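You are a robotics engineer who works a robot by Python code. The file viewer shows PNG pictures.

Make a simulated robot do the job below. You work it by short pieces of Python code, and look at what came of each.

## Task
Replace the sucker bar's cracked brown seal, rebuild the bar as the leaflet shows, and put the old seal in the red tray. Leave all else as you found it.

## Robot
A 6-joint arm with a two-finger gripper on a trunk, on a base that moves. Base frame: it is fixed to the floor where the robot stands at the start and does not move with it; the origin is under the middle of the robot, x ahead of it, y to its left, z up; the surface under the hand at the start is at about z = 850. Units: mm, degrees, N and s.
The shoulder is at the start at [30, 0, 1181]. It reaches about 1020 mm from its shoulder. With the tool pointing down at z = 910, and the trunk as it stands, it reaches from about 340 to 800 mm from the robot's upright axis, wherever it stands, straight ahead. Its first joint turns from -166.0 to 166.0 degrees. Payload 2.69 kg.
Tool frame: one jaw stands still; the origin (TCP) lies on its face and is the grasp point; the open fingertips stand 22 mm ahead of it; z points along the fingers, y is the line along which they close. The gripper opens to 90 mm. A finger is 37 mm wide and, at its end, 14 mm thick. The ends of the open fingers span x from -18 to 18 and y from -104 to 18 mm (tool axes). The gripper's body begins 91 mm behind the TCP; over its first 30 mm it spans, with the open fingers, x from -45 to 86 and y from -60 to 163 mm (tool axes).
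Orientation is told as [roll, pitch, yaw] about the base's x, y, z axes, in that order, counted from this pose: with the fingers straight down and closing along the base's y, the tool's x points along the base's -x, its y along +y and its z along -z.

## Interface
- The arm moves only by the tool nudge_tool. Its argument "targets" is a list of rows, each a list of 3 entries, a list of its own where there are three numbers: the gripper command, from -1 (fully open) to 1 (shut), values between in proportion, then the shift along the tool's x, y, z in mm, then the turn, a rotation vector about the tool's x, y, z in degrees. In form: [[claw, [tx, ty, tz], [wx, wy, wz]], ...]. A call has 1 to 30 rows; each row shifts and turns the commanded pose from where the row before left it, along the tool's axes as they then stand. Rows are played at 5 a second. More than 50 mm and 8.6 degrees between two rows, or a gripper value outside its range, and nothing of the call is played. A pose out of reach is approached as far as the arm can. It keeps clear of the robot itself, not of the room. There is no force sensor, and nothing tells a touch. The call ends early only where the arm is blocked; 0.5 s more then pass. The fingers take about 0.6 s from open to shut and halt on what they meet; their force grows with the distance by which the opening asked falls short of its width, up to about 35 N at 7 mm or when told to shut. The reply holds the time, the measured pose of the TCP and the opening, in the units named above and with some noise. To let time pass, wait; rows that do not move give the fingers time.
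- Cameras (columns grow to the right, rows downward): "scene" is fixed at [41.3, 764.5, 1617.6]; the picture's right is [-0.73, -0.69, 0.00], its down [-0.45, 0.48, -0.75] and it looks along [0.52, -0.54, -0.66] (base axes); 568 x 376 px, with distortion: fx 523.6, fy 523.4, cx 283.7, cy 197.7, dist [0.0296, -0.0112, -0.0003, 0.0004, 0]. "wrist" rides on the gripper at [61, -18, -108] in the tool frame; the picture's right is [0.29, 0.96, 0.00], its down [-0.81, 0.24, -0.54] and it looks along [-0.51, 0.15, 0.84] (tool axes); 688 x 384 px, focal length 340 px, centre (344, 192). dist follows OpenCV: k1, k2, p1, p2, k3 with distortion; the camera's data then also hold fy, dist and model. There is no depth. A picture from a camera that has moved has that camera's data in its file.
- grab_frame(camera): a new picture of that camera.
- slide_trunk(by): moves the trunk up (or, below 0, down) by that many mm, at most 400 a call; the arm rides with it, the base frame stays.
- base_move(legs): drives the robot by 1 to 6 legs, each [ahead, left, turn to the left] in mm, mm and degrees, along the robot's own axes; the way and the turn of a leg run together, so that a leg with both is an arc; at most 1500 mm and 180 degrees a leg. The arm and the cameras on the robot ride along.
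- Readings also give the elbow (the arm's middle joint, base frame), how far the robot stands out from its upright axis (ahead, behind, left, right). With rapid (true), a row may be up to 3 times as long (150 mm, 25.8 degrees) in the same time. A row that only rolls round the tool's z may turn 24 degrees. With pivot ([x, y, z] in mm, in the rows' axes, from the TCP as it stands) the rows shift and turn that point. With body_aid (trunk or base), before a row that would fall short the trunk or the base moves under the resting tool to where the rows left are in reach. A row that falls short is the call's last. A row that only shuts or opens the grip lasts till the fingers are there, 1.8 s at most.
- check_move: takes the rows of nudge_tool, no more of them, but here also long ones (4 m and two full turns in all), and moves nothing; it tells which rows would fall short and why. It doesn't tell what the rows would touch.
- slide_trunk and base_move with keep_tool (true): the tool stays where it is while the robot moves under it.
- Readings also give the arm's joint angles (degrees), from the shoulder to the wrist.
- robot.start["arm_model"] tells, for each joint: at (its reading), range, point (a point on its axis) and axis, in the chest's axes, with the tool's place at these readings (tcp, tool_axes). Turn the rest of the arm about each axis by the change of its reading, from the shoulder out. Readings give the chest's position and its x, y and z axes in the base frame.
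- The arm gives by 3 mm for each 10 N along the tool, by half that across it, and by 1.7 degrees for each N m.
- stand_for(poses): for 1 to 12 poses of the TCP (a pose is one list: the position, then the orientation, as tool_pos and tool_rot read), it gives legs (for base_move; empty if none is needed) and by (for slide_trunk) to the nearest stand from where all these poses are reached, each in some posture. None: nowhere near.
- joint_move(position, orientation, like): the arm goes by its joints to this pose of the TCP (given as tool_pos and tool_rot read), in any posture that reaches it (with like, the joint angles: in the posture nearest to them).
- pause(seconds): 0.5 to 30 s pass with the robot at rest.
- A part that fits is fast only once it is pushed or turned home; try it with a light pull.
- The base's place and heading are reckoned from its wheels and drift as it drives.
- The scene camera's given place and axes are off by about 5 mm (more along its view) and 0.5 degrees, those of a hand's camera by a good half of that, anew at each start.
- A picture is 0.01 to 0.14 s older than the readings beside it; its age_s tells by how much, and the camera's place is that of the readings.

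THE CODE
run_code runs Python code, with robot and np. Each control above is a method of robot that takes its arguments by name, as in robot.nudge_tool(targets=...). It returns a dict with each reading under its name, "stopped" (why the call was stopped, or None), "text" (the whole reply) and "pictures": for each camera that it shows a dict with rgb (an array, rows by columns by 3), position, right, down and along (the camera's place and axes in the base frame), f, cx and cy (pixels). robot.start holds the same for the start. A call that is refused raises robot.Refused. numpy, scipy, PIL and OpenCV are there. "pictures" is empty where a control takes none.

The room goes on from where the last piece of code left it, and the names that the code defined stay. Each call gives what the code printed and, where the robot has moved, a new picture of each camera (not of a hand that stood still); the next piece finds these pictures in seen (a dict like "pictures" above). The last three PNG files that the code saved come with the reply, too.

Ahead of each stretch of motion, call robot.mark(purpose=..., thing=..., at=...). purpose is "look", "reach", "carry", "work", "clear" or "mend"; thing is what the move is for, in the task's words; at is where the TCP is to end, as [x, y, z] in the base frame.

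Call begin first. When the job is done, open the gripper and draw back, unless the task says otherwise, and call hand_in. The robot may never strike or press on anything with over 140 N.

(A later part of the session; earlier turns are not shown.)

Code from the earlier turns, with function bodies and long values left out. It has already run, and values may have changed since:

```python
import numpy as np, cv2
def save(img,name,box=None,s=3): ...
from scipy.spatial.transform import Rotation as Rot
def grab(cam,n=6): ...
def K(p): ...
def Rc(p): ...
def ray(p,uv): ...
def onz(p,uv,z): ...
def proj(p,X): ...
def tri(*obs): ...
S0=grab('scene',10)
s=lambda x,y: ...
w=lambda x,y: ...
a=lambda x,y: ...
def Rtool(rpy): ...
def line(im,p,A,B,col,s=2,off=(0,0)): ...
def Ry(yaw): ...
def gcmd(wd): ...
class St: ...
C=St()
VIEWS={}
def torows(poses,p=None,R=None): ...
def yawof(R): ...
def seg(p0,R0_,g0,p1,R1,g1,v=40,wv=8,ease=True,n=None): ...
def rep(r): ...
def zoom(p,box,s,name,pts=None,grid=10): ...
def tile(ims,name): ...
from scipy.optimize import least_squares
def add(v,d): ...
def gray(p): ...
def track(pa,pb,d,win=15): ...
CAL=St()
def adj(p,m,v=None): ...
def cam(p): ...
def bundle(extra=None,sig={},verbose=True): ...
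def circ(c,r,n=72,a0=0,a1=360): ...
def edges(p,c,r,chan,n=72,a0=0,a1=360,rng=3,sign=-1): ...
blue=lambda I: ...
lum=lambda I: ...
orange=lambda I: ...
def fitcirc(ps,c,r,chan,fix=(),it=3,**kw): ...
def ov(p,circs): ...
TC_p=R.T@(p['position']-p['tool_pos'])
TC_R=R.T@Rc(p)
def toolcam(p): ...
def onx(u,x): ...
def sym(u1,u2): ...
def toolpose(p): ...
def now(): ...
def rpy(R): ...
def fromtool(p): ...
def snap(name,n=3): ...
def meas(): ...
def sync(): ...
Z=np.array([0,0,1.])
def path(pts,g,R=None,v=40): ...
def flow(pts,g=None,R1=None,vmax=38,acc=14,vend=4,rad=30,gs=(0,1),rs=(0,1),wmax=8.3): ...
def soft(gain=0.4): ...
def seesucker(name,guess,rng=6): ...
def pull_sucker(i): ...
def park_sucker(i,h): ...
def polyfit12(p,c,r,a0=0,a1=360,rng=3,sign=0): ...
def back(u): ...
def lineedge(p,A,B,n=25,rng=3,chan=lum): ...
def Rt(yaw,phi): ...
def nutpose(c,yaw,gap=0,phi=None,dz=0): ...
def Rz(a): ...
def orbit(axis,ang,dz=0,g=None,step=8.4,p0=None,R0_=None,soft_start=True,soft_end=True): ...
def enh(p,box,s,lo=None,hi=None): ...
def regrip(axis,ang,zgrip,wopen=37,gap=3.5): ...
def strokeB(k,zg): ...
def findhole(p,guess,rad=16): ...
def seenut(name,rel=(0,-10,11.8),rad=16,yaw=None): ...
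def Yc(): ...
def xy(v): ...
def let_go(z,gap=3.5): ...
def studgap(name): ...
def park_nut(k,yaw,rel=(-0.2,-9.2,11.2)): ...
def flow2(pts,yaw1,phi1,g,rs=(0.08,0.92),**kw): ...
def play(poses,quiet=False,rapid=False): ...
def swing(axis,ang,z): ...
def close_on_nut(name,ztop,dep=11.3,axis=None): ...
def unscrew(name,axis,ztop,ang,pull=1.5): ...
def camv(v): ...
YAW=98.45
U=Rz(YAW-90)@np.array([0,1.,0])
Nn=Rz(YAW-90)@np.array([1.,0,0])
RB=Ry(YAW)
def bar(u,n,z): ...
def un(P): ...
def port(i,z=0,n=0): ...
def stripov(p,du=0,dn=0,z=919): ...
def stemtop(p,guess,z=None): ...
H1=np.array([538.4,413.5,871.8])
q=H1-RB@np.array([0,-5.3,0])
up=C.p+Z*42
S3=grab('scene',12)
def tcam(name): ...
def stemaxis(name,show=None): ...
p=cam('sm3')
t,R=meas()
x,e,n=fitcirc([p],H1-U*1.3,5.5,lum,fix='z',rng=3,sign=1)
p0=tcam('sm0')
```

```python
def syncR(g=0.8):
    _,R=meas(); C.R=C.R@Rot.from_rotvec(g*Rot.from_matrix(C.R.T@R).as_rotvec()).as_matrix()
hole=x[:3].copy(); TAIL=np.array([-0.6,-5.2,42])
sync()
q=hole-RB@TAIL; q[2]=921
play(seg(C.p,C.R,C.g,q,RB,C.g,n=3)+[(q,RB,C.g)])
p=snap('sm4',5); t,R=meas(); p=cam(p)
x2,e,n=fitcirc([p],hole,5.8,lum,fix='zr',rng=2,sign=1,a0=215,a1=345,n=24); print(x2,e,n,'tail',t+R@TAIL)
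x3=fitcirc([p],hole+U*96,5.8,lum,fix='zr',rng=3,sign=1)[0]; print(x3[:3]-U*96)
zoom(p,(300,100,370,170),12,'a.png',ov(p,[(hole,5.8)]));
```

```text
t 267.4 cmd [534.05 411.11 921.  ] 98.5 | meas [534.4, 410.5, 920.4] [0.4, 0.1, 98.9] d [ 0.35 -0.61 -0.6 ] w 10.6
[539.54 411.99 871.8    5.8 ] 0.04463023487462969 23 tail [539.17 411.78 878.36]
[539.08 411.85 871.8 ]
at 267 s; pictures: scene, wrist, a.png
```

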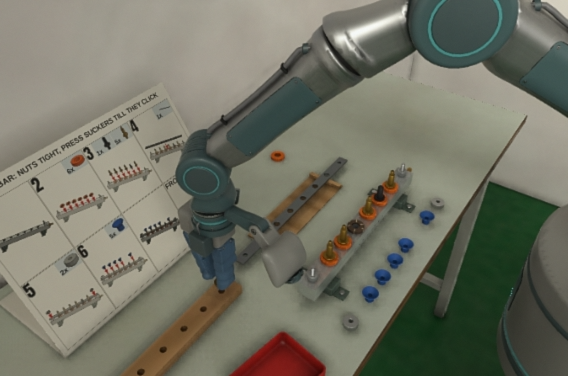

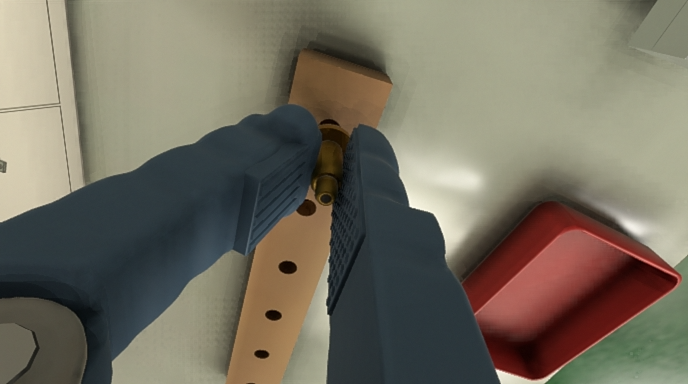

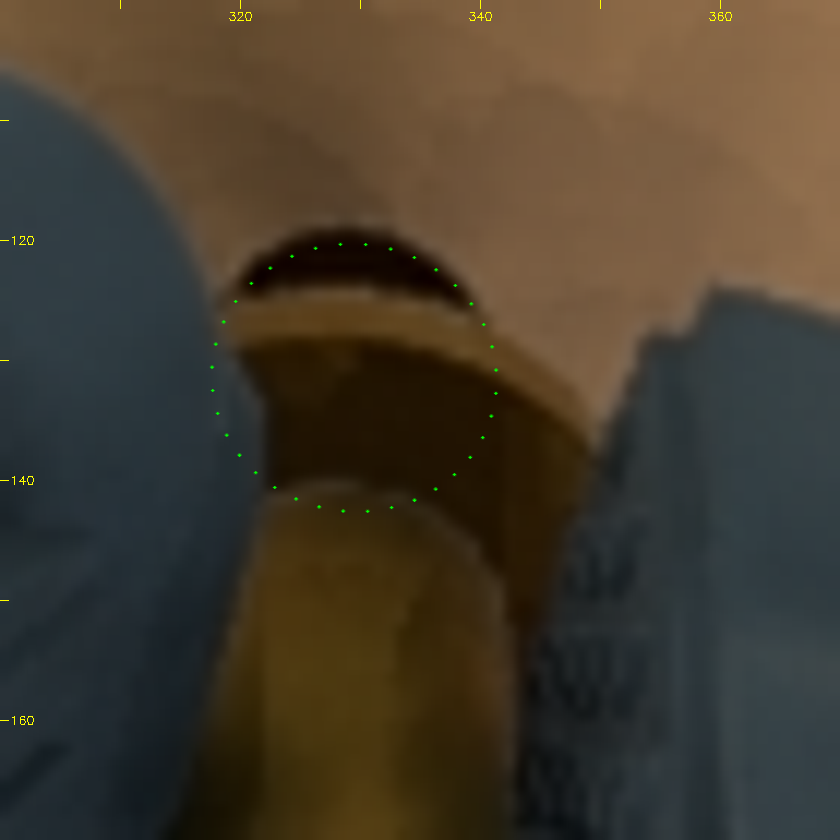

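```python
q=C.p+np.array([0.2,0.15,0]); q[2]=907
play(path([q],C.g,v=3.6)); assert meas()[0][2]-q[2]<2.2
q[2]=899.3
play(path([q],C.g,v=2.6)+[(q,RB,C.g)])
t,R=meas(); assert t[2]-q[2]<3
snap('sm5',4); STEM_SET=(t.copy(),q.copy())
robot.mark(purpose='clear',thing='stem 4',at=(q-Nn*3+Z*50).tolist())
play([(q,RB,gcmd(24)),(q-Nn*3+Z*0.5,RB,gcmd(24))])
snap('sm6',4)
tile([zoom(cam(k),(280,100,370,220),7,None) for k in ('sm5','sm6')],'a.png')
```

```text
t 268.6 cmd [534.25 411.26 907.  ] 98.5 | meas [533.7, 411.4, 907.5] [0.3, 0.1, 98.8] d [-0.55  0.14  0.5 ] w 10.6
t 269.7 cmd [534.25 411.26 899.3 ] 98.5 | meas [533.5, 408.9, 900.0] [0.3, 0.1, 98.8] d [-0.75 -2.36  0.7 ] w 10.6
t 270.7 cmd [531.29 410.82 899.8 ] 98.5 | meas [531.0, 409.1, 900.2] [0.3, 0.1, 98.8] d [-0.29 -1.72  0.4 ] w 24.1
at 271 s; pictures: scene, wrist, a.png
```

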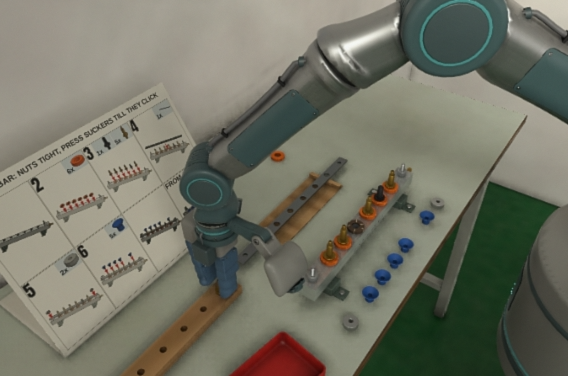

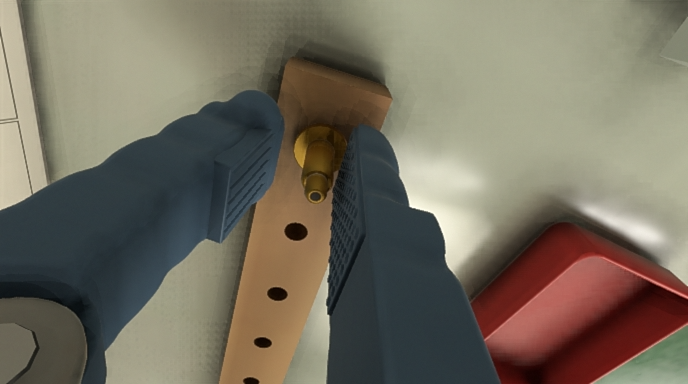

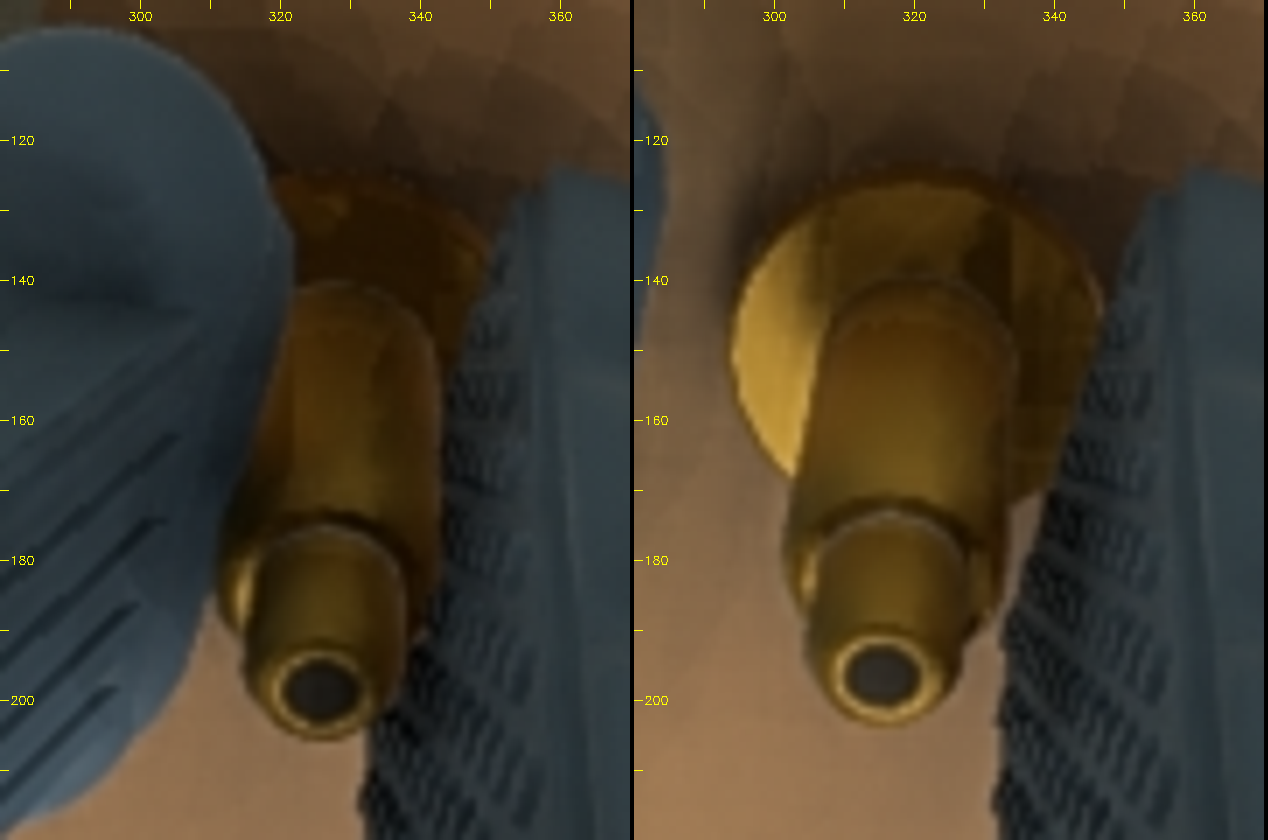

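```python
tile([zoom(cam('sm3'),(440,170,688,370),3.2,None),zoom(cam('nb0'),(390,135,530,305),4,None)],'a.png')
tile([zoom(cam('mid1'),(555,15,688,175),4.5,None),zoom(cam('s6b'),(230,235,340,380),5,None)],'b.png')
```

```text
at 271 s; pictures: a.png, b.png
```

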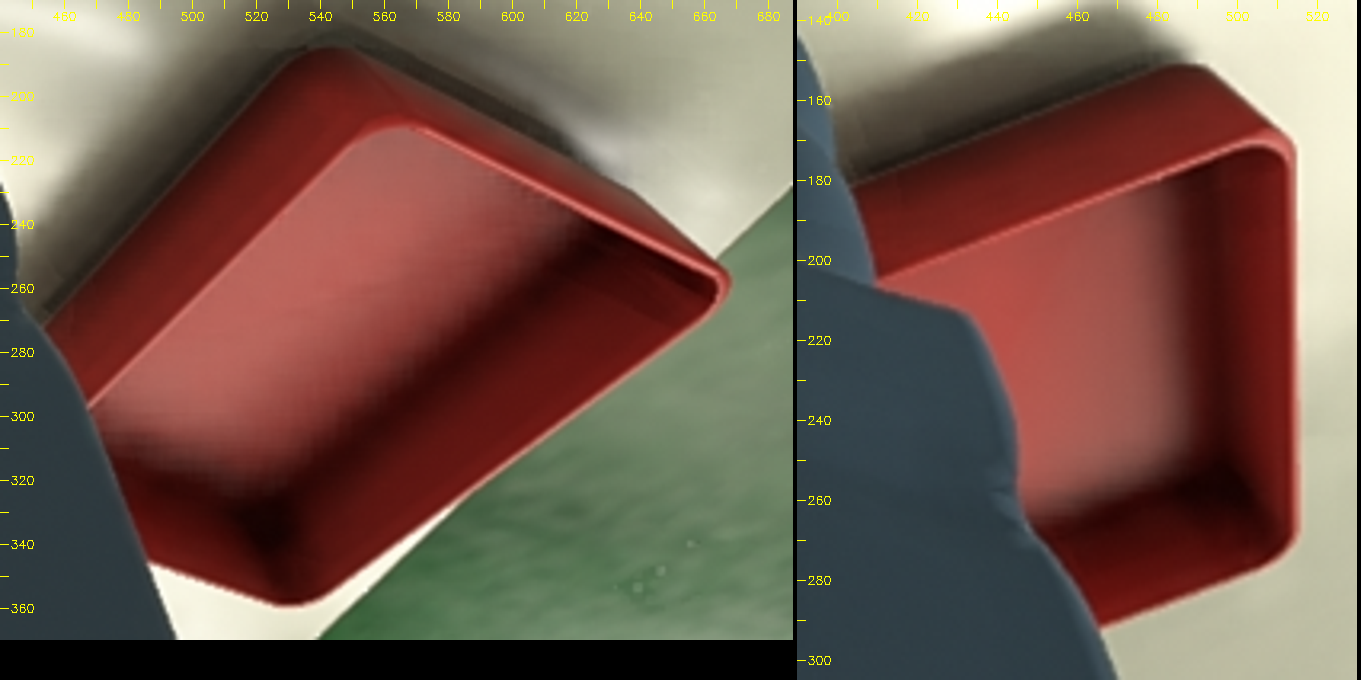

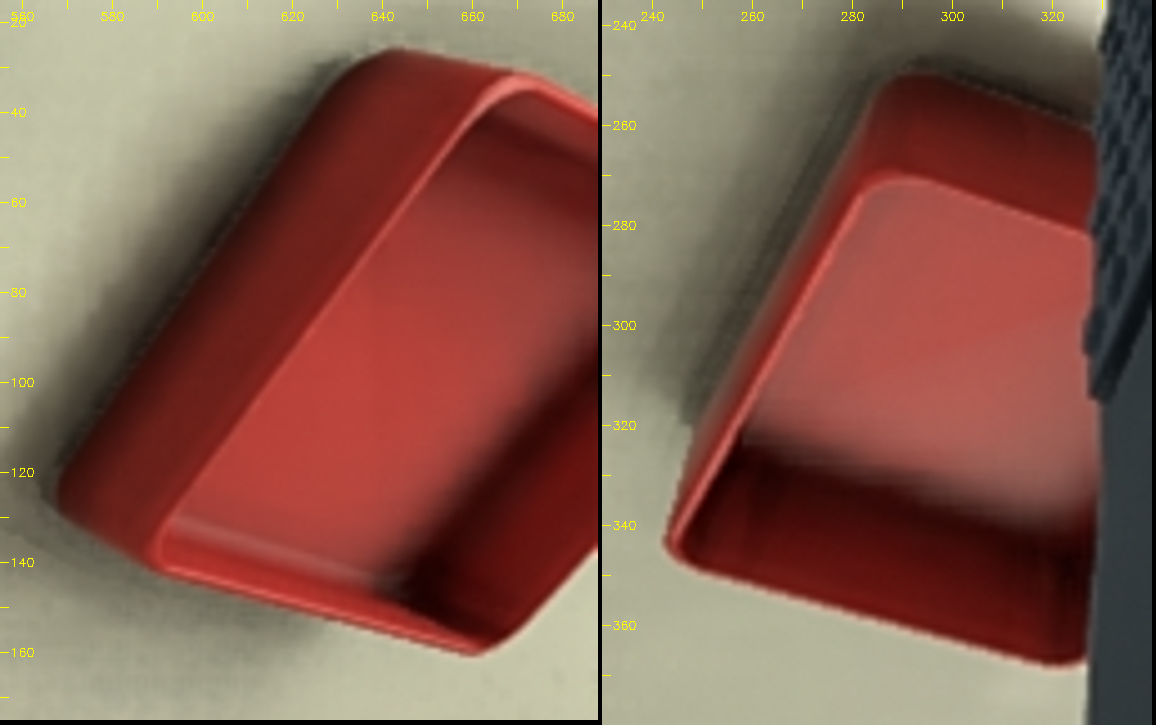

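```python
cA=tri((cam('sm3'),(563,209)),(cam('mid1'),(590,139)),(cam('s6b'),(285,271)))
cB=tri((cam('sm3'),(667,259)),(cam('nb0'),(510.5,170)),(cam('mid1'),(668,32.5)))
cC=tri((cam('sm3'),(532,358.5)),(cam('nb0'),(513,273.5)),(cam('s6b'),(324,367.5)))
cD=tri((cam('mid1'),(662,160)),(cam('s6b'),(244,346)))
print(cA,cB,cC,cD)
TRAY=(cA[0]+cB[0]+cC[0]+cD[0])/4; print(TRAY)
RQ=Rt(YAW,13)
t,_=meas(); C.p=C.p+0.5*(t-C.p); syncR(0.6)
q=port(4,926.5,-11.7-3.5)
robot.mark(purpose='reach',thing='brown seal',at=port(4,924,-11.7).tolist())
up=C.p+Z*75
play(flow([up,[q[0]+45,q[1]+70,995],[q[0],q[1],995],q],g=gcmd(41),R1=RQ,rad=[30,50,25],rs=(0.15,0.75),gs=(0.1,0.7))+[(q,RQ,gcmd(41))])
p=snap('bs0',5); t,R=meas(); print(un(t)); p=cam(p)
cs=[(port(4,910.4),15.8),(port(4,910.4),7),(port(4,901.5),16),(port(5,949.5),2),(port(5,910.3),15.8)]
zoom(p,(240,90,380,260),7,'a.png',ov(p,cs)); zoom(p,(240,90,380,260),7,'b.png');
```

```text
(array([397.29, 403.03, 885.17]), [0.8, 0.9, 0.2]) (array([304.55, 405.99, 882.33]), [1.6, 1.2, 1.8]) (array([306.49, 529.39, 881.07]), [0.9, 1.2, 0.8]) (array([399.98, 515.38, 888.59]), [0.6, 0.6])
[352.08 463.45 884.29]
t 273.9 cmd [430.94 148.41 926.5 ] 98.5 | meas [430.6, 149.4, 926.0] [13.1, 0.5, 98.4] d [-0.34  0.99 -0.5 ] w 41.5
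[ 25.03 -15.39 926.  ]
at 274 s; pictures: scene, wrist, a.png, b.png
```

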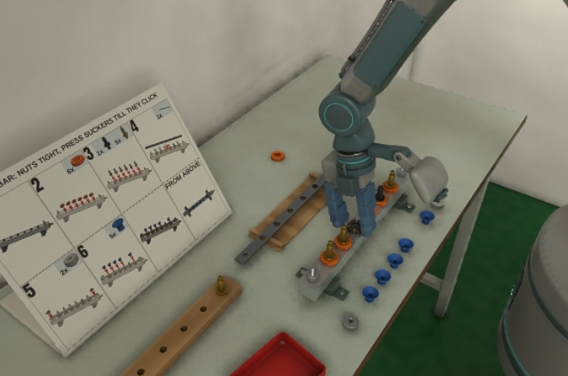

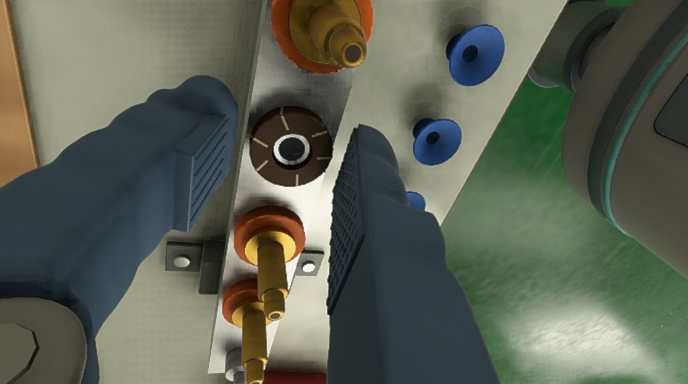

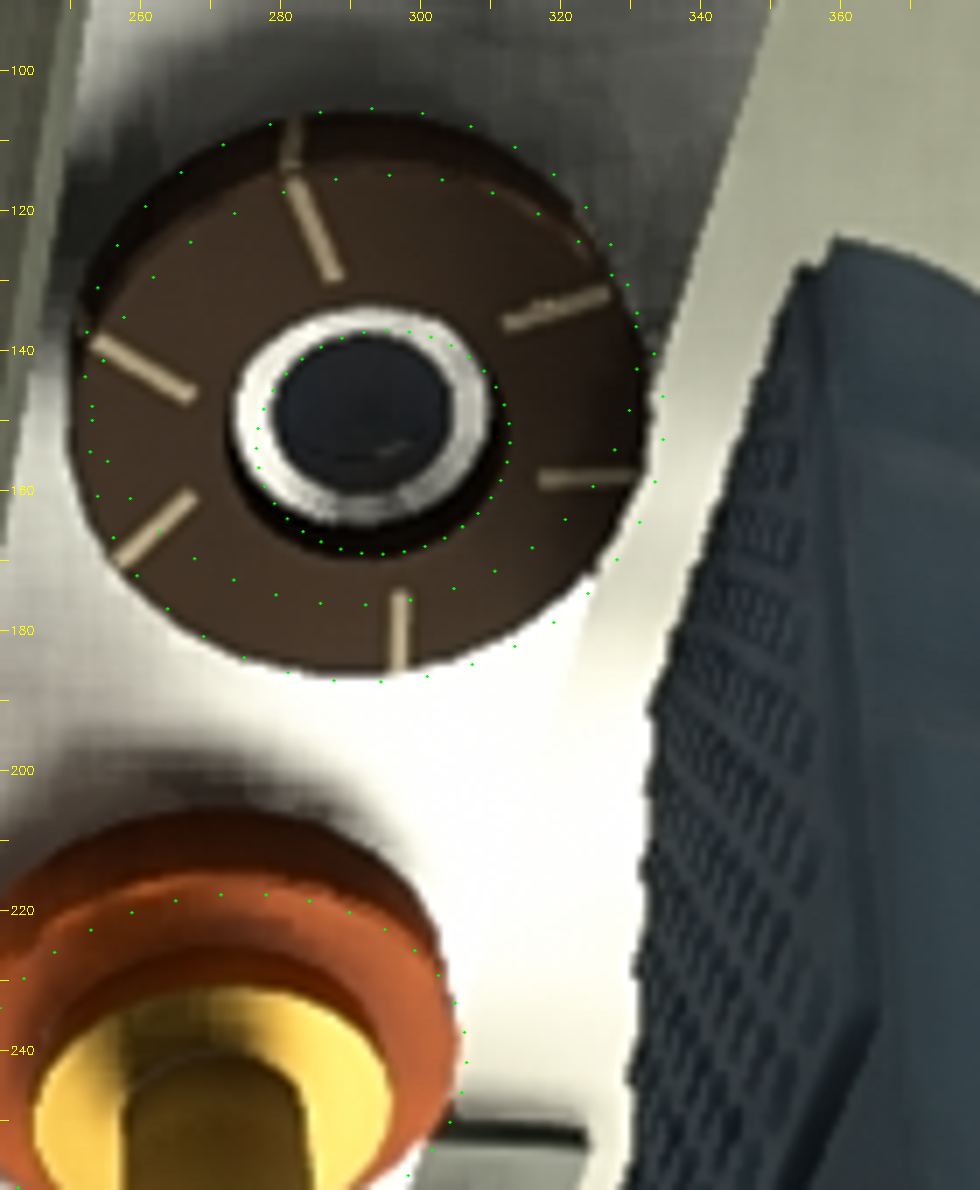

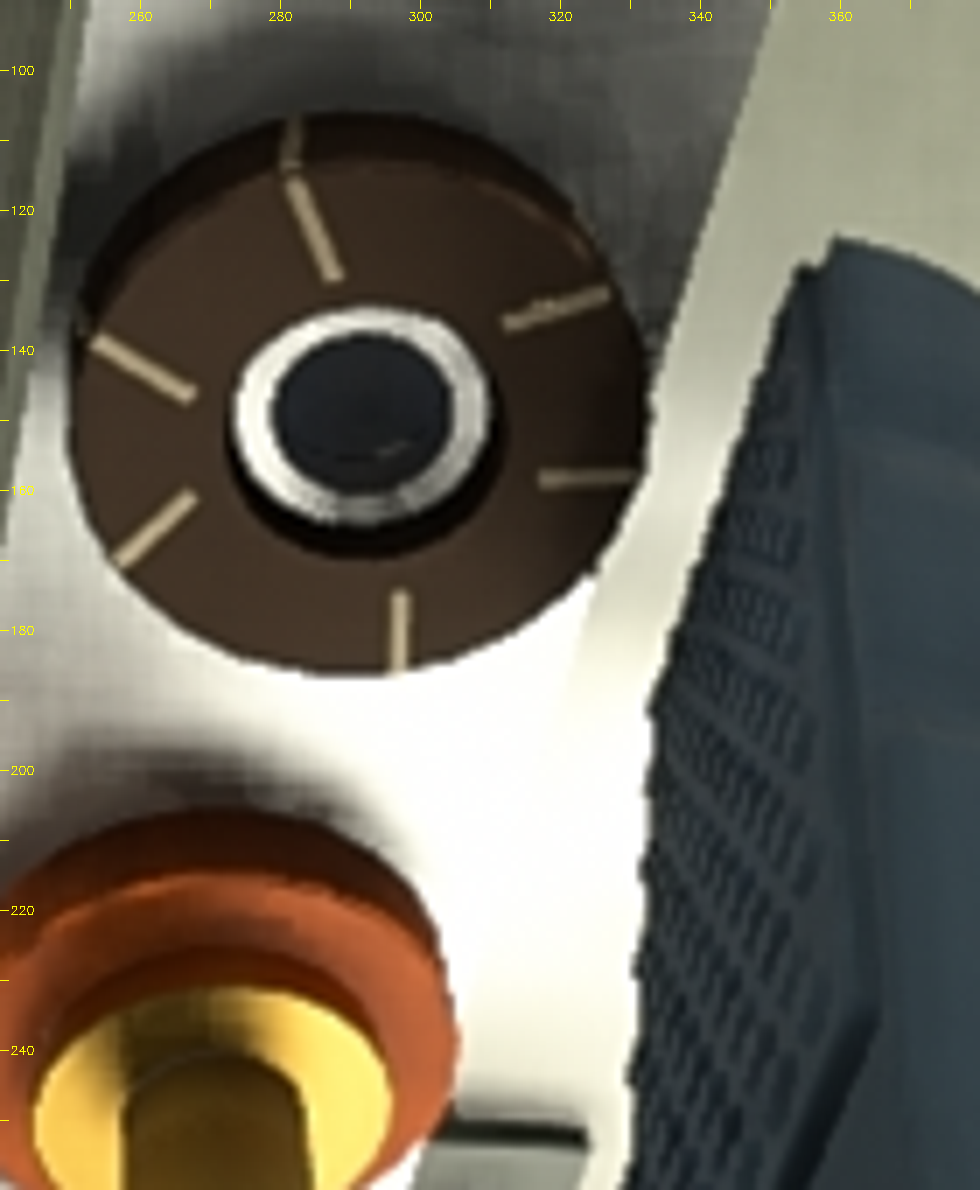

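```python
xo=fitcirc([p],port(4,910.4,0.9)-U*0.5,16,lum,fix='z',rng=2,sign=1,a0=10,a1=170,n=40); print('outer',un(xo[0][:3]),xo)
xb=fitcirc([p],port(4,908.5,0.9)-U*0.5,5,lum,fix='z',rng=2.5,sign=1,n=40); print('bore',un(xb[0][:3]),xb)
xb2=fitcirc([p],port(4,908.5,0.9)-U*0.5,7.1,lum,fix='z',rng=2,sign=-1,n=40); print('boss',un(xb2[0][:3]),xb2)
xh=fitcirc([p],port(4,910.4,0.9)-U*0.5,7.7,lum,fix='z',rng=1.5,sign=1,a0=20,a1=170,n=30); print('hole',un(xh[0][:3]),xh)
h=RB.T@(xo[0][:3]-t); print(h)
q=C.p+RB@(h-np.array([0,-11.9,13.3]))
play([(q+Z*0.8,RQ,gcmd(37)),(q,RQ,gcmd(22))])
snap('bs1',5); t,R=meas(); print(un(t)); SEAL_GRIP=(t.copy(),q.copy())
assert 28<C.last['gripper_width']<34
robot.mark(purpose='work',thing='brown seal: lift it off its port',at=(q+Z*14).tolist())
play(path([q+Z*14],C.g,R=RQ,v=3.5))
snap('bs2',5); t,R=meas(); print(un(t))
tile([zoom(cam(k),(250,90,370,210),6,None) for k in ('bs1','bs2')],'a.png')
zoom(cam(grab('scene')),(325,180,395,260),10,'c.png');
```

```text
outer [ 23.6   1.1 910.4] (array([447.12, 150.41, 910.4 ,  15.99]), 0.05926901614091573, 40)
bore [ 23.3    1.17 908.5 ] (array([447.23, 150.12, 908.5 ,   5.11]), 0.035469815779338276, 40)
boss [ 23.49   1.12 908.5 ] (array([447.15, 150.3 , 908.5 ,   6.88]), 0.08923594454866324, 40)
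hole [ 23.78   0.94 910.4 ] (array([446.93, 150.56, 910.4 ,   7.8 ]), 0.03614881546188542, 30)
[  1.43 -16.49  15.6 ]
t 274.6 cmd [435.69 147.67 924.2 ] 98.5 | meas [434.5, 147.7, 926.1] [13.1, 0.3, 98.4] d [-1.19  0.03  1.9 ] w 30.8
[ 22.78 -11.78 926.1 ]
t 275.9 cmd [435.69 147.67 938.2 ] 98.5 | meas [435.8, 146.6, 938.9] [13.1, 0.4, 98.4] d [ 0.11 -1.07  0.7 ] w 30.8
[ 21.5  -10.66 938.9 ]
at 276 s; pictures: scene, wrist, a.png, c.png
```

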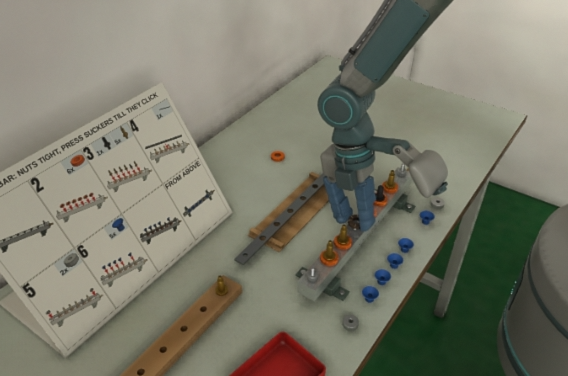

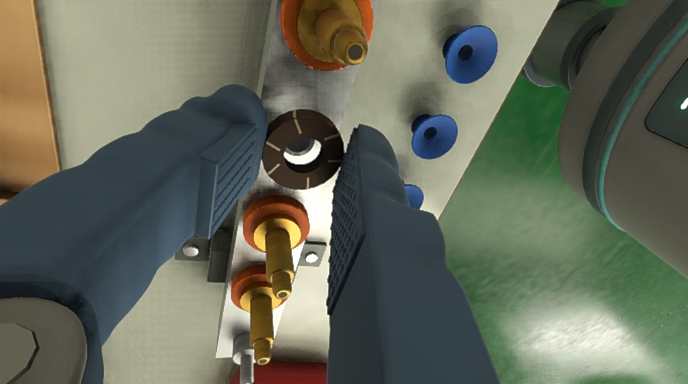

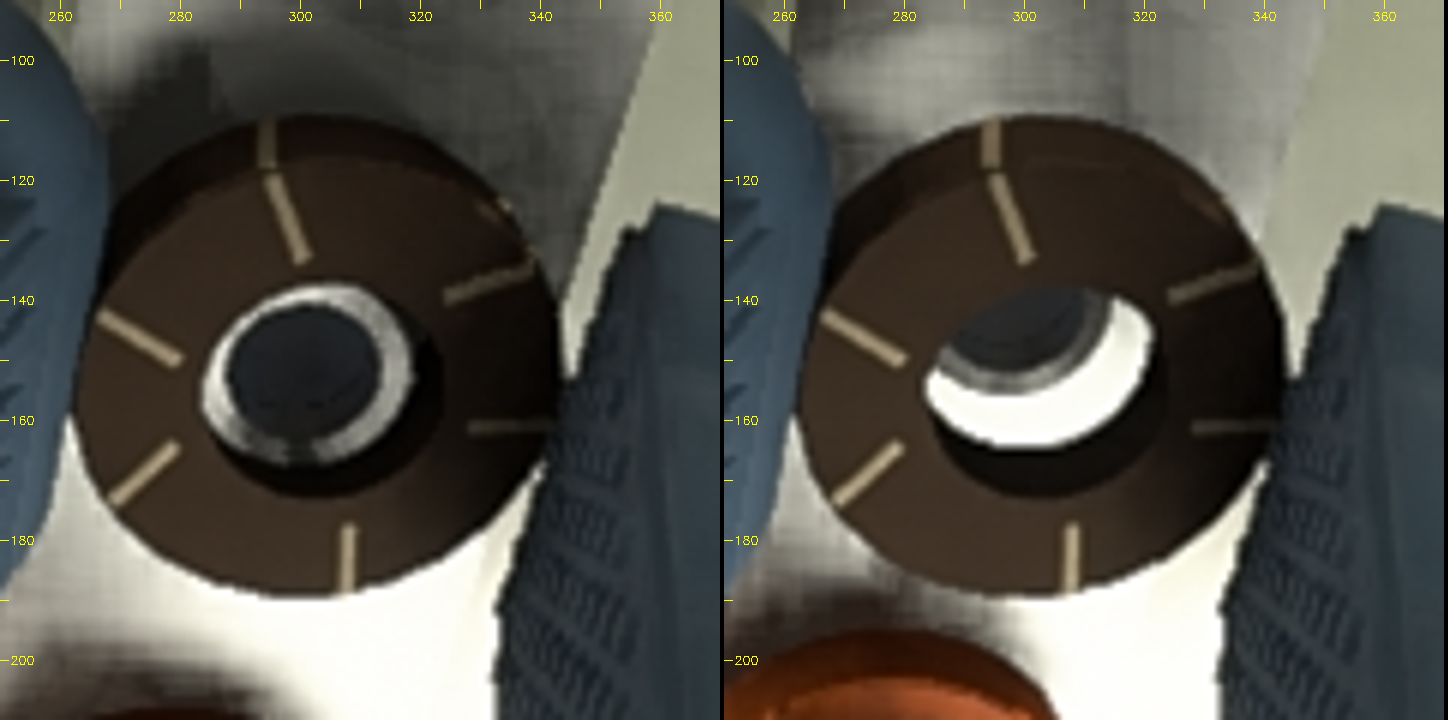

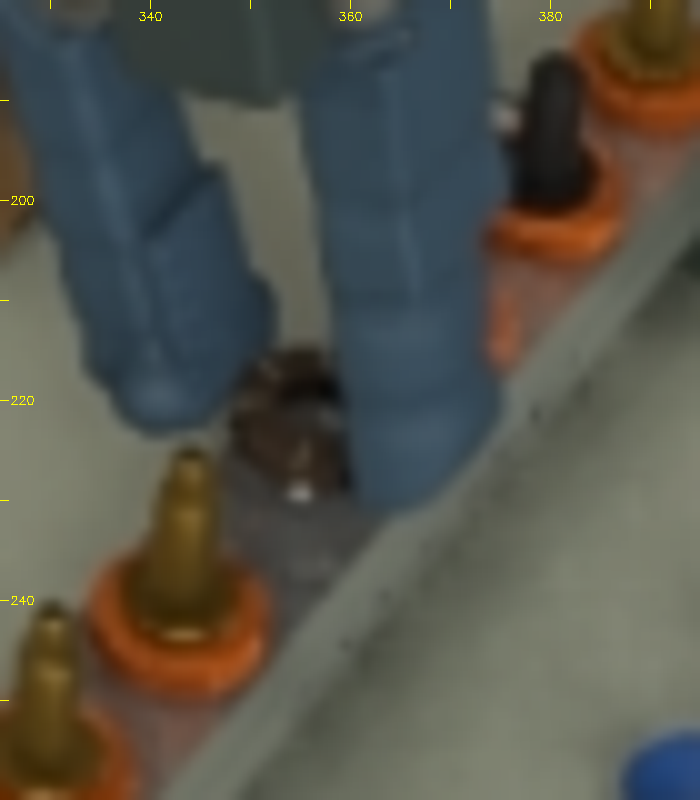

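```python
RT_=Rt(178.5,13)
q=np.array([352,449,0.])-Ry(178.5)@np.array([0,-11.9,0]); q[2]=910
robot.mark(purpose='carry',thing='brown seal to the red tray',at=[q[0],q[1],877])
up=C.p.copy(); up[2]=995
play(flow([up,[q[0]+5,q[1]-25,985],[q[0],q[1],950],q],R1=RT_,rad=[18,30,15],rs=(0.15,0.85)))
p=snap('tr0',4); t,R=meas(); p=cam(p)
pts=proj(p,np.vstack([np.linspace(a_[0],b_[0],20) for a_,b_ in [(cA,cB),(cB,cC),(cC,cD),(cD,cA)]]))
zoom(p,(0,0,688,384),2,'a.png',pts,grid=20);
```

```text
t 279.7 cmd [351.69 437.1  910.  ] 178.5 | meas [351.2, 437.6, 910.3] [12.8, -0.2, 178.1] d [-0.49  0.5   0.3 ] w 30.8
at 280 s; pictures: scene, wrist, a.png
```

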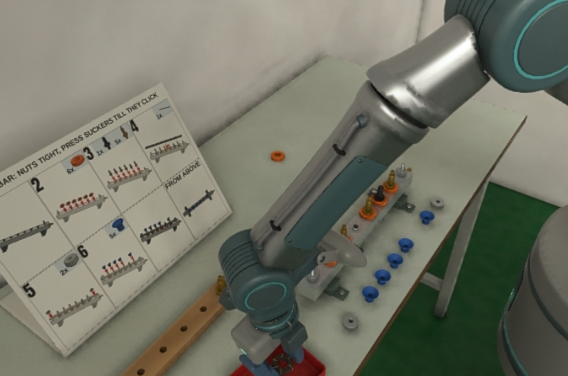

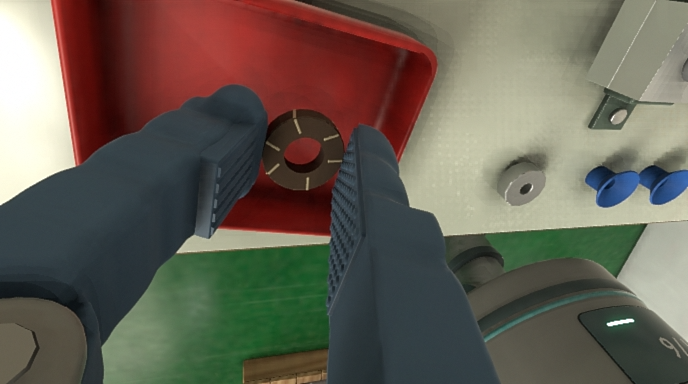

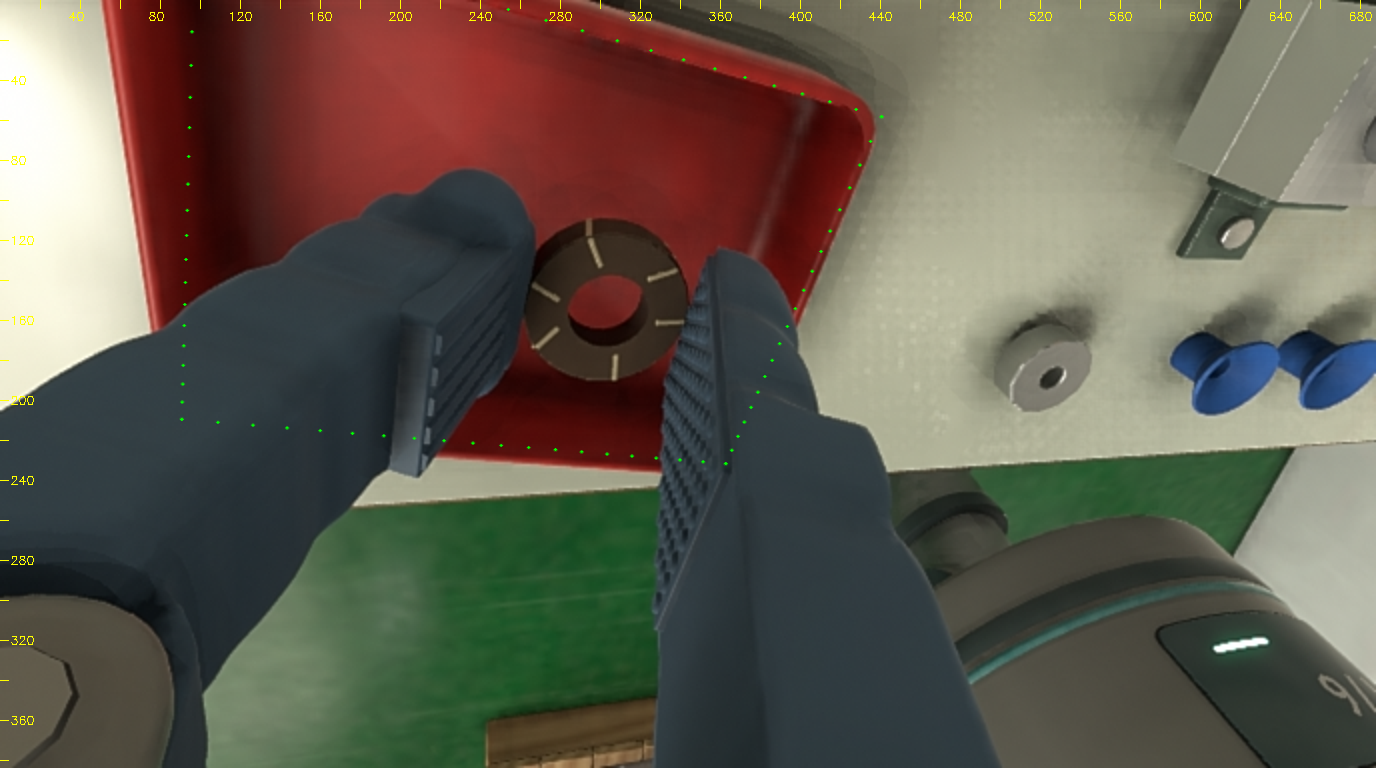

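```python
q=C.p+np.array([0,6,0]); q[2]=877.0
play(flow([[q[0],q[1],897],q],R1=RT_,vmax=12,vend=2.5,rad=8)+[(q,RT_,C.g)])
robot.mark(purpose='clear',thing='brown seal in the red tray',at=(q+Z*60).tolist())
play([(q+Z*0.5,RT_,gcmd(39)),(q+Z*4+Yc()[:,1]*2.5,RT_,gcmd(40))])
p=snap('tr1',4); t,R=meas()
def ringfit(p,c,chan,parts,it=3,rng=2,tilt=True):
    "pose of a ring from arcs: parts = (radius, dz, from, to, sign)"
    x=np.array([*c,0,0],float)
    def frame(x):
        Rr=Rot.from_rotvec([x[3],x[4],0],degrees=True).as_matrix(); q=dict(p); q['position']=Rr.T@(p['position']-x[:3]); q['right'],q['down'],q['along']=(Rr.T@Rc(p)).T; return q
    for _ in range(it):
        q=frame(x); E=[edges(q,(0,0,dz),r,ch or chan,n=30,a0=a0,a1=a1,rng=rng,sign=sg) for r,dz,a0,a1,sg,ch in parts]
        def f(y):
            q=frame(y); res=[[np.linalg.norm(onz(q,u,pt[1])[:2])-pt[0] for u in e] for pt,e in zip(parts,E)]
            return np.concatenate(res+[y[3:]/(100 if tilt else 0.01)])
        so=least_squares(f,x,loss='cauchy',f_scale=0.15); x=so.x
    q=frame(x); pts=np.vstack([proj(q,circ((0,0,dz),r,20,a0,a1)) for r,dz,a0,a1,sg,ch in parts])
    return x,float(np.median(np.abs(so.fun))),[len(e) for e in E],pts
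def sealparts(az,sg=-1,ch=None):
    "az: direction from the ring to the camera"
    return [(15.95,-0.3,az+105,az+255,sg,ch),(15.95,-8.7,az-60,az+60,sg,ch),(7.8,0,az+110,az+250,1,lum),(7.8,0,az-60,az+60,0,lum)]
for k,g in [('bs0',port(4,910.4,1)),('bs1',port(4,910.6,0.3)-U),('bs2',port(4,923.6,1.3)-2.5*U)]:
    x,e,n,pts=ringfit(cam(k),g,lum,sealparts(-81.5,1)); print(k,x,e,n,RB.T@(x[:3]-VIEWS[k]['tool_pos']))
```

```text
t 280.7 cmd [351.69 443.1  877.  ] 178.5 | meas [351.4, 443.1, 880.1] [12.9, -0.1, 178.1] d [-0.29 -0.    3.1 ] w 30.8
t 282.2 cmd [351.62 440.6  881.  ] 178.5 | meas [351.5, 439.9, 882.6] [12.8, 0.0, 178.5] d [-0.12 -0.7   1.6 ] w 42.6
bs0 [446.64 151.2  909.07   1.21   1.39] 0.08023061593924563 [30, 30, 30, 27] [  0.58 -16.13  16.93]
bs1 [446.27 148.57 911.12   1.06  -0.8 ] 0.09588017644870472 [30, 29, 28, 21] [  0.87 -11.76  14.98]
bs2 [447.34 147.37 924.07   1.25  -3.28] 0.09400287117700401 [30, 29, 30, 13] [  0.93 -11.53  14.83]
at 282 s; pictures: scene, wrist
```

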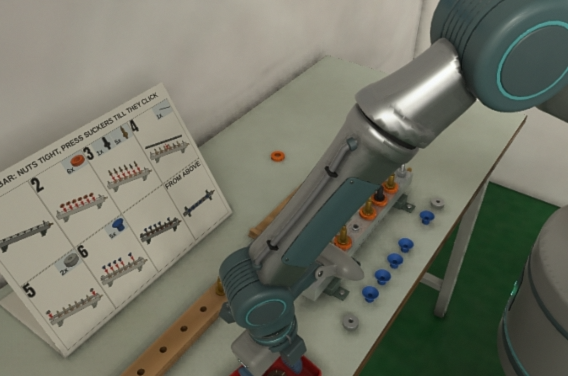

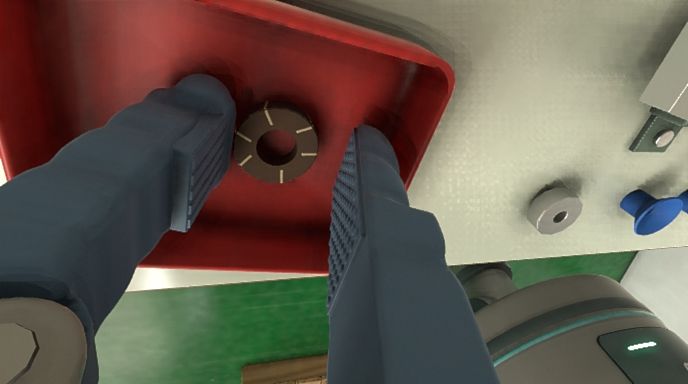

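```python
p=cam('tr1'); t,R=meas()
x,e,n,pts=ringfit(p,onz(p,(276,146),863),lambda I:I[...,0]-I[...,1],sealparts(-1.5,1)[:2],rng=4); print(x,e,n,Yc().T@(x[:3]-t))
rim=np.vstack([np.linspace(a_,b_,20) for a_,b_ in [(onz(cam('tr0'),u1,884),onz(cam('tr0'),u2,884)) for u1,u2 in [((300,12),(425,50)),((437,68),(400,160)),((53,0),(76,160)),((220,229),(330,235))]]])
zoom(p,(0,0,688,384),2,'a.png',np.vstack([pts,proj(p,rim)]),grid=20)
S4=grab('scene',8); tile([zoom(S0,(220,300,340,376),6,None),zoom(S4,(220,300,340,376),6,None)],'b.png')
```

```text
[353.2  462.32 865.93  -0.27  -0.6 ] 0.04364545363659289 [29, 14] [  1.11 -22.46  16.67]
at 282 s; pictures: a.png, b.png
```

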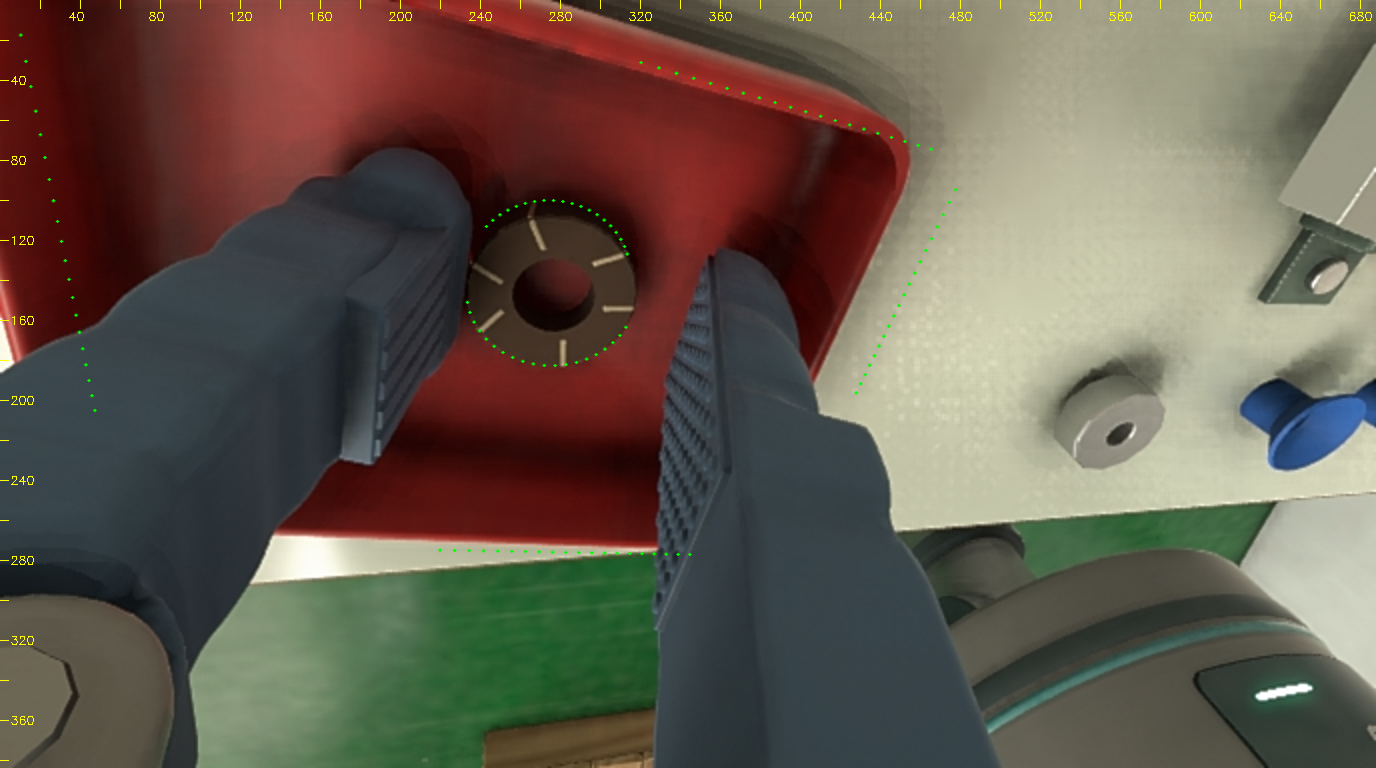

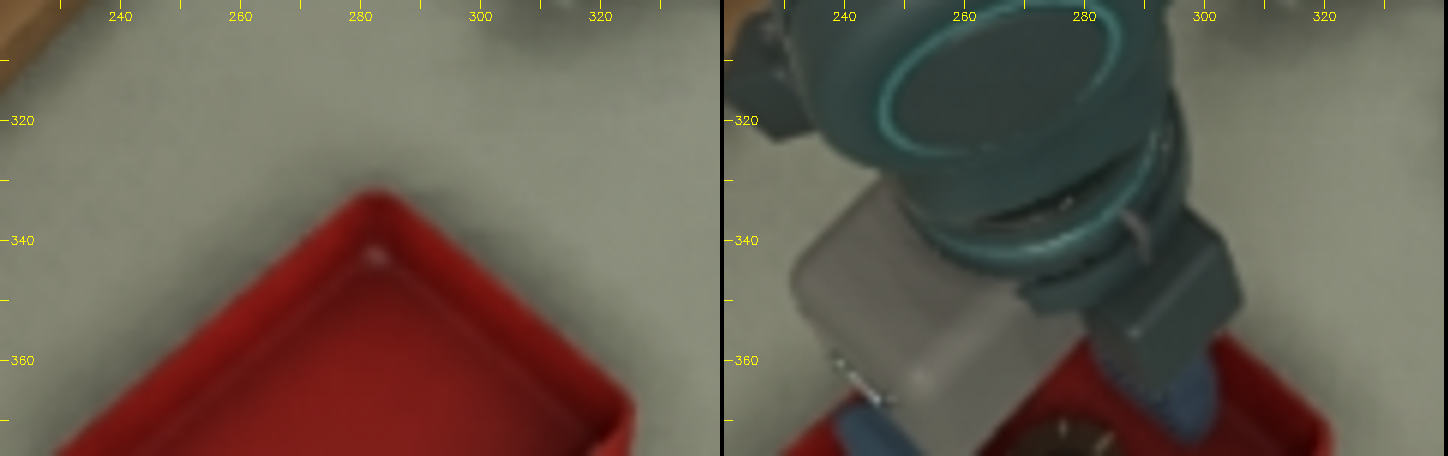

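```python
RN=Rt(YAW,10); NS=np.array([757.4,45.6,859.8])
q=NS-RB@np.array([0,-12.6-3.5,0]); q[2]=884
robot.mark(purpose='reach',thing='new orange seal',at=[q[0],q[1],873])
up=C.p.copy(); up[2]=1000
ps=flow([up,[q[0]-110,q[1]+90,990],[q[0],q[1],950],q],R1=RN,g=gcmd(40),rad=[45,60,30],rs=(0.12,0.7),vmax=44)+[(q,RN,gcmd(40))]
print(len(ps),robot.check_move(targets=torows(ps))['text'])
play(ps)
p=snap('ns0',5); t,R=meas(); p=cam(p)
x,e,n,pts=ringfit(p,onz(p,proj(p,NS)[0],859.8),orange,sealparts(-81.5,-1)[:2],rng=5); print(x,e,n)
x,e,n,pts=ringfit(p,x[:3],orange,sealparts(-81.5,-1)); print(x,e,n,RB.T@(x[:3]-t))
zoom(p,(230,80,380,220),7,'a.png',pts);
```

```text
21 every row is in reach
t 287.3 cmd [741.47  43.23 884.  ] 98.5 | meas [739.8, 41.0, 884.9] [10.0, 0.3, 98.5] d [-1.67 -2.23  0.9 ] w 40.0
[757.73  43.91 861.74   0.03   0.35] 0.0469395788574527 [30, 23]
[757.69  43.89 861.43   1.08   0.46] 0.05714715253222824 [30, 28, 30, 30] [ -0.23 -18.12  23.47]
at 287 s; pictures: scene, wrist, a.png
```

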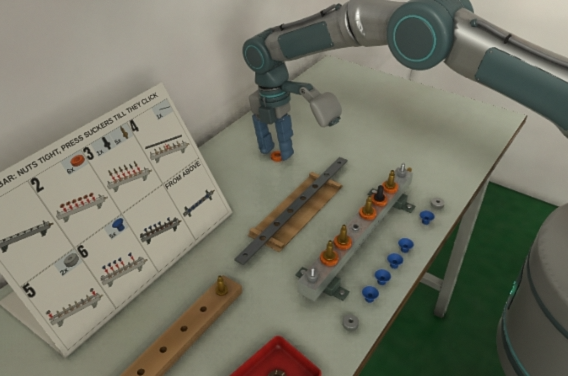

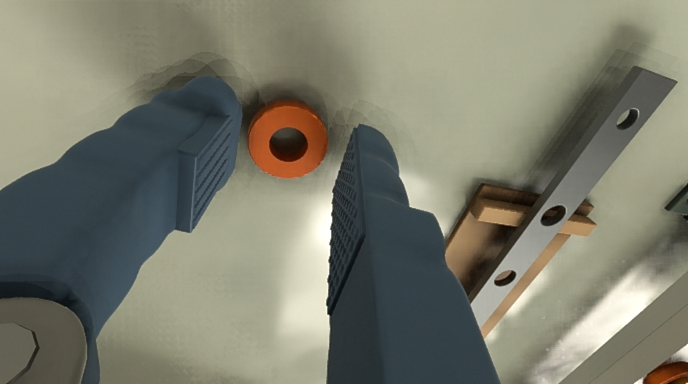

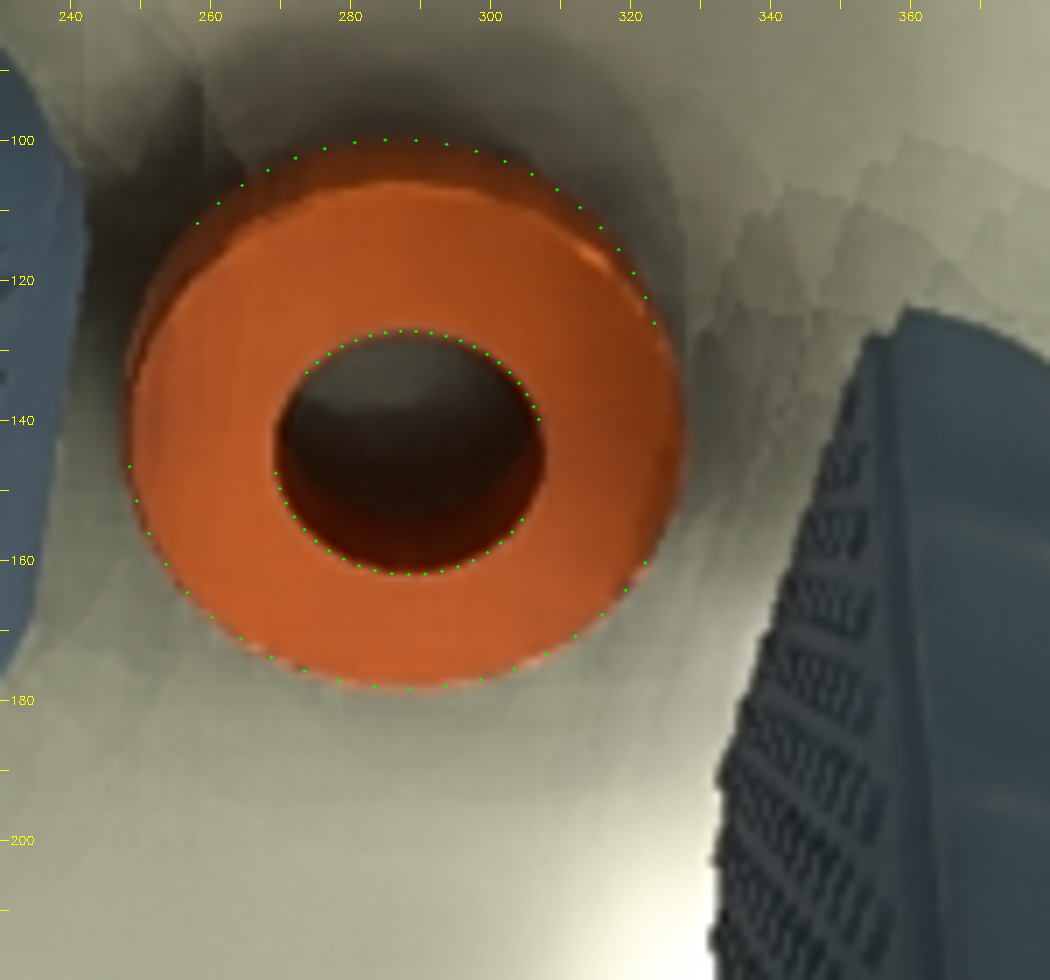

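```python
h=RB.T@(x[:3]-t); h[2]=24.0
q=C.p+RB@(h-np.array([0,-14.3,14.8]))
play(seg(C.p,C.R,C.g,q,RN,gcmd(37),n=3)+[(q,RN,gcmd(37))])
p=snap('ns1',5); t,R=meas(); p=cam(p)
x,e,n,pts=ringfit(p,x[:3],orange,sealparts(-81.5,-1)[:2],rng=5)
x,e,n,pts=ringfit(p,x[:3],orange,sealparts(-81.5,-1)); h=RB.T@(x[:3]-t); print(x,e,n,h)
q=C.p+RB@(h-np.array([0,-12.9,12.7])); assert np.linalg.norm(q-C.p)<5
play([(q,RN,gcmd(34)),(q,RN,gcmd(34)),(q,RN,gcmd(22))])
p=snap('ns2',5); t,R=meas(); p=cam(p)
x,e,n,pts=ringfit(p,t+RB@np.array([0,-12.6,13.3]),orange,sealparts(-81.5,-1),rng=3); h=RB.T@(x[:3]-t); print(x,e,n,h)
zoom(p,(230,80,380,220),7,'a.png',pts);
```

```text
t 288.1 cmd [745.22  44.02 874.8 ] 98.5 | meas [745.7, 42.1, 875.5] [10.2, 0.3, 98.5] d [ 0.48 -1.92  0.7 ] w 36.8
[759.75  44.56 860.23   1.12   0.13] 0.050502321055567734 [30, 27, 30, 30] [ -0.37 -14.26  15.27]
t 289.3 cmd [746.51  44.59 872.23] 98.5 | meas [745.5, 43.0, 873.8] [10.0, 0.4, 98.4] d [-1.01 -1.59  1.57] w 29.4
[757.74  44.42 860.44   0.77  -0.7 ] 0.06027839912087751 [30, 30, 30, 30] [  0.4  -12.32  13.36]
at 289 s; pictures: scene, wrist, a.png
```

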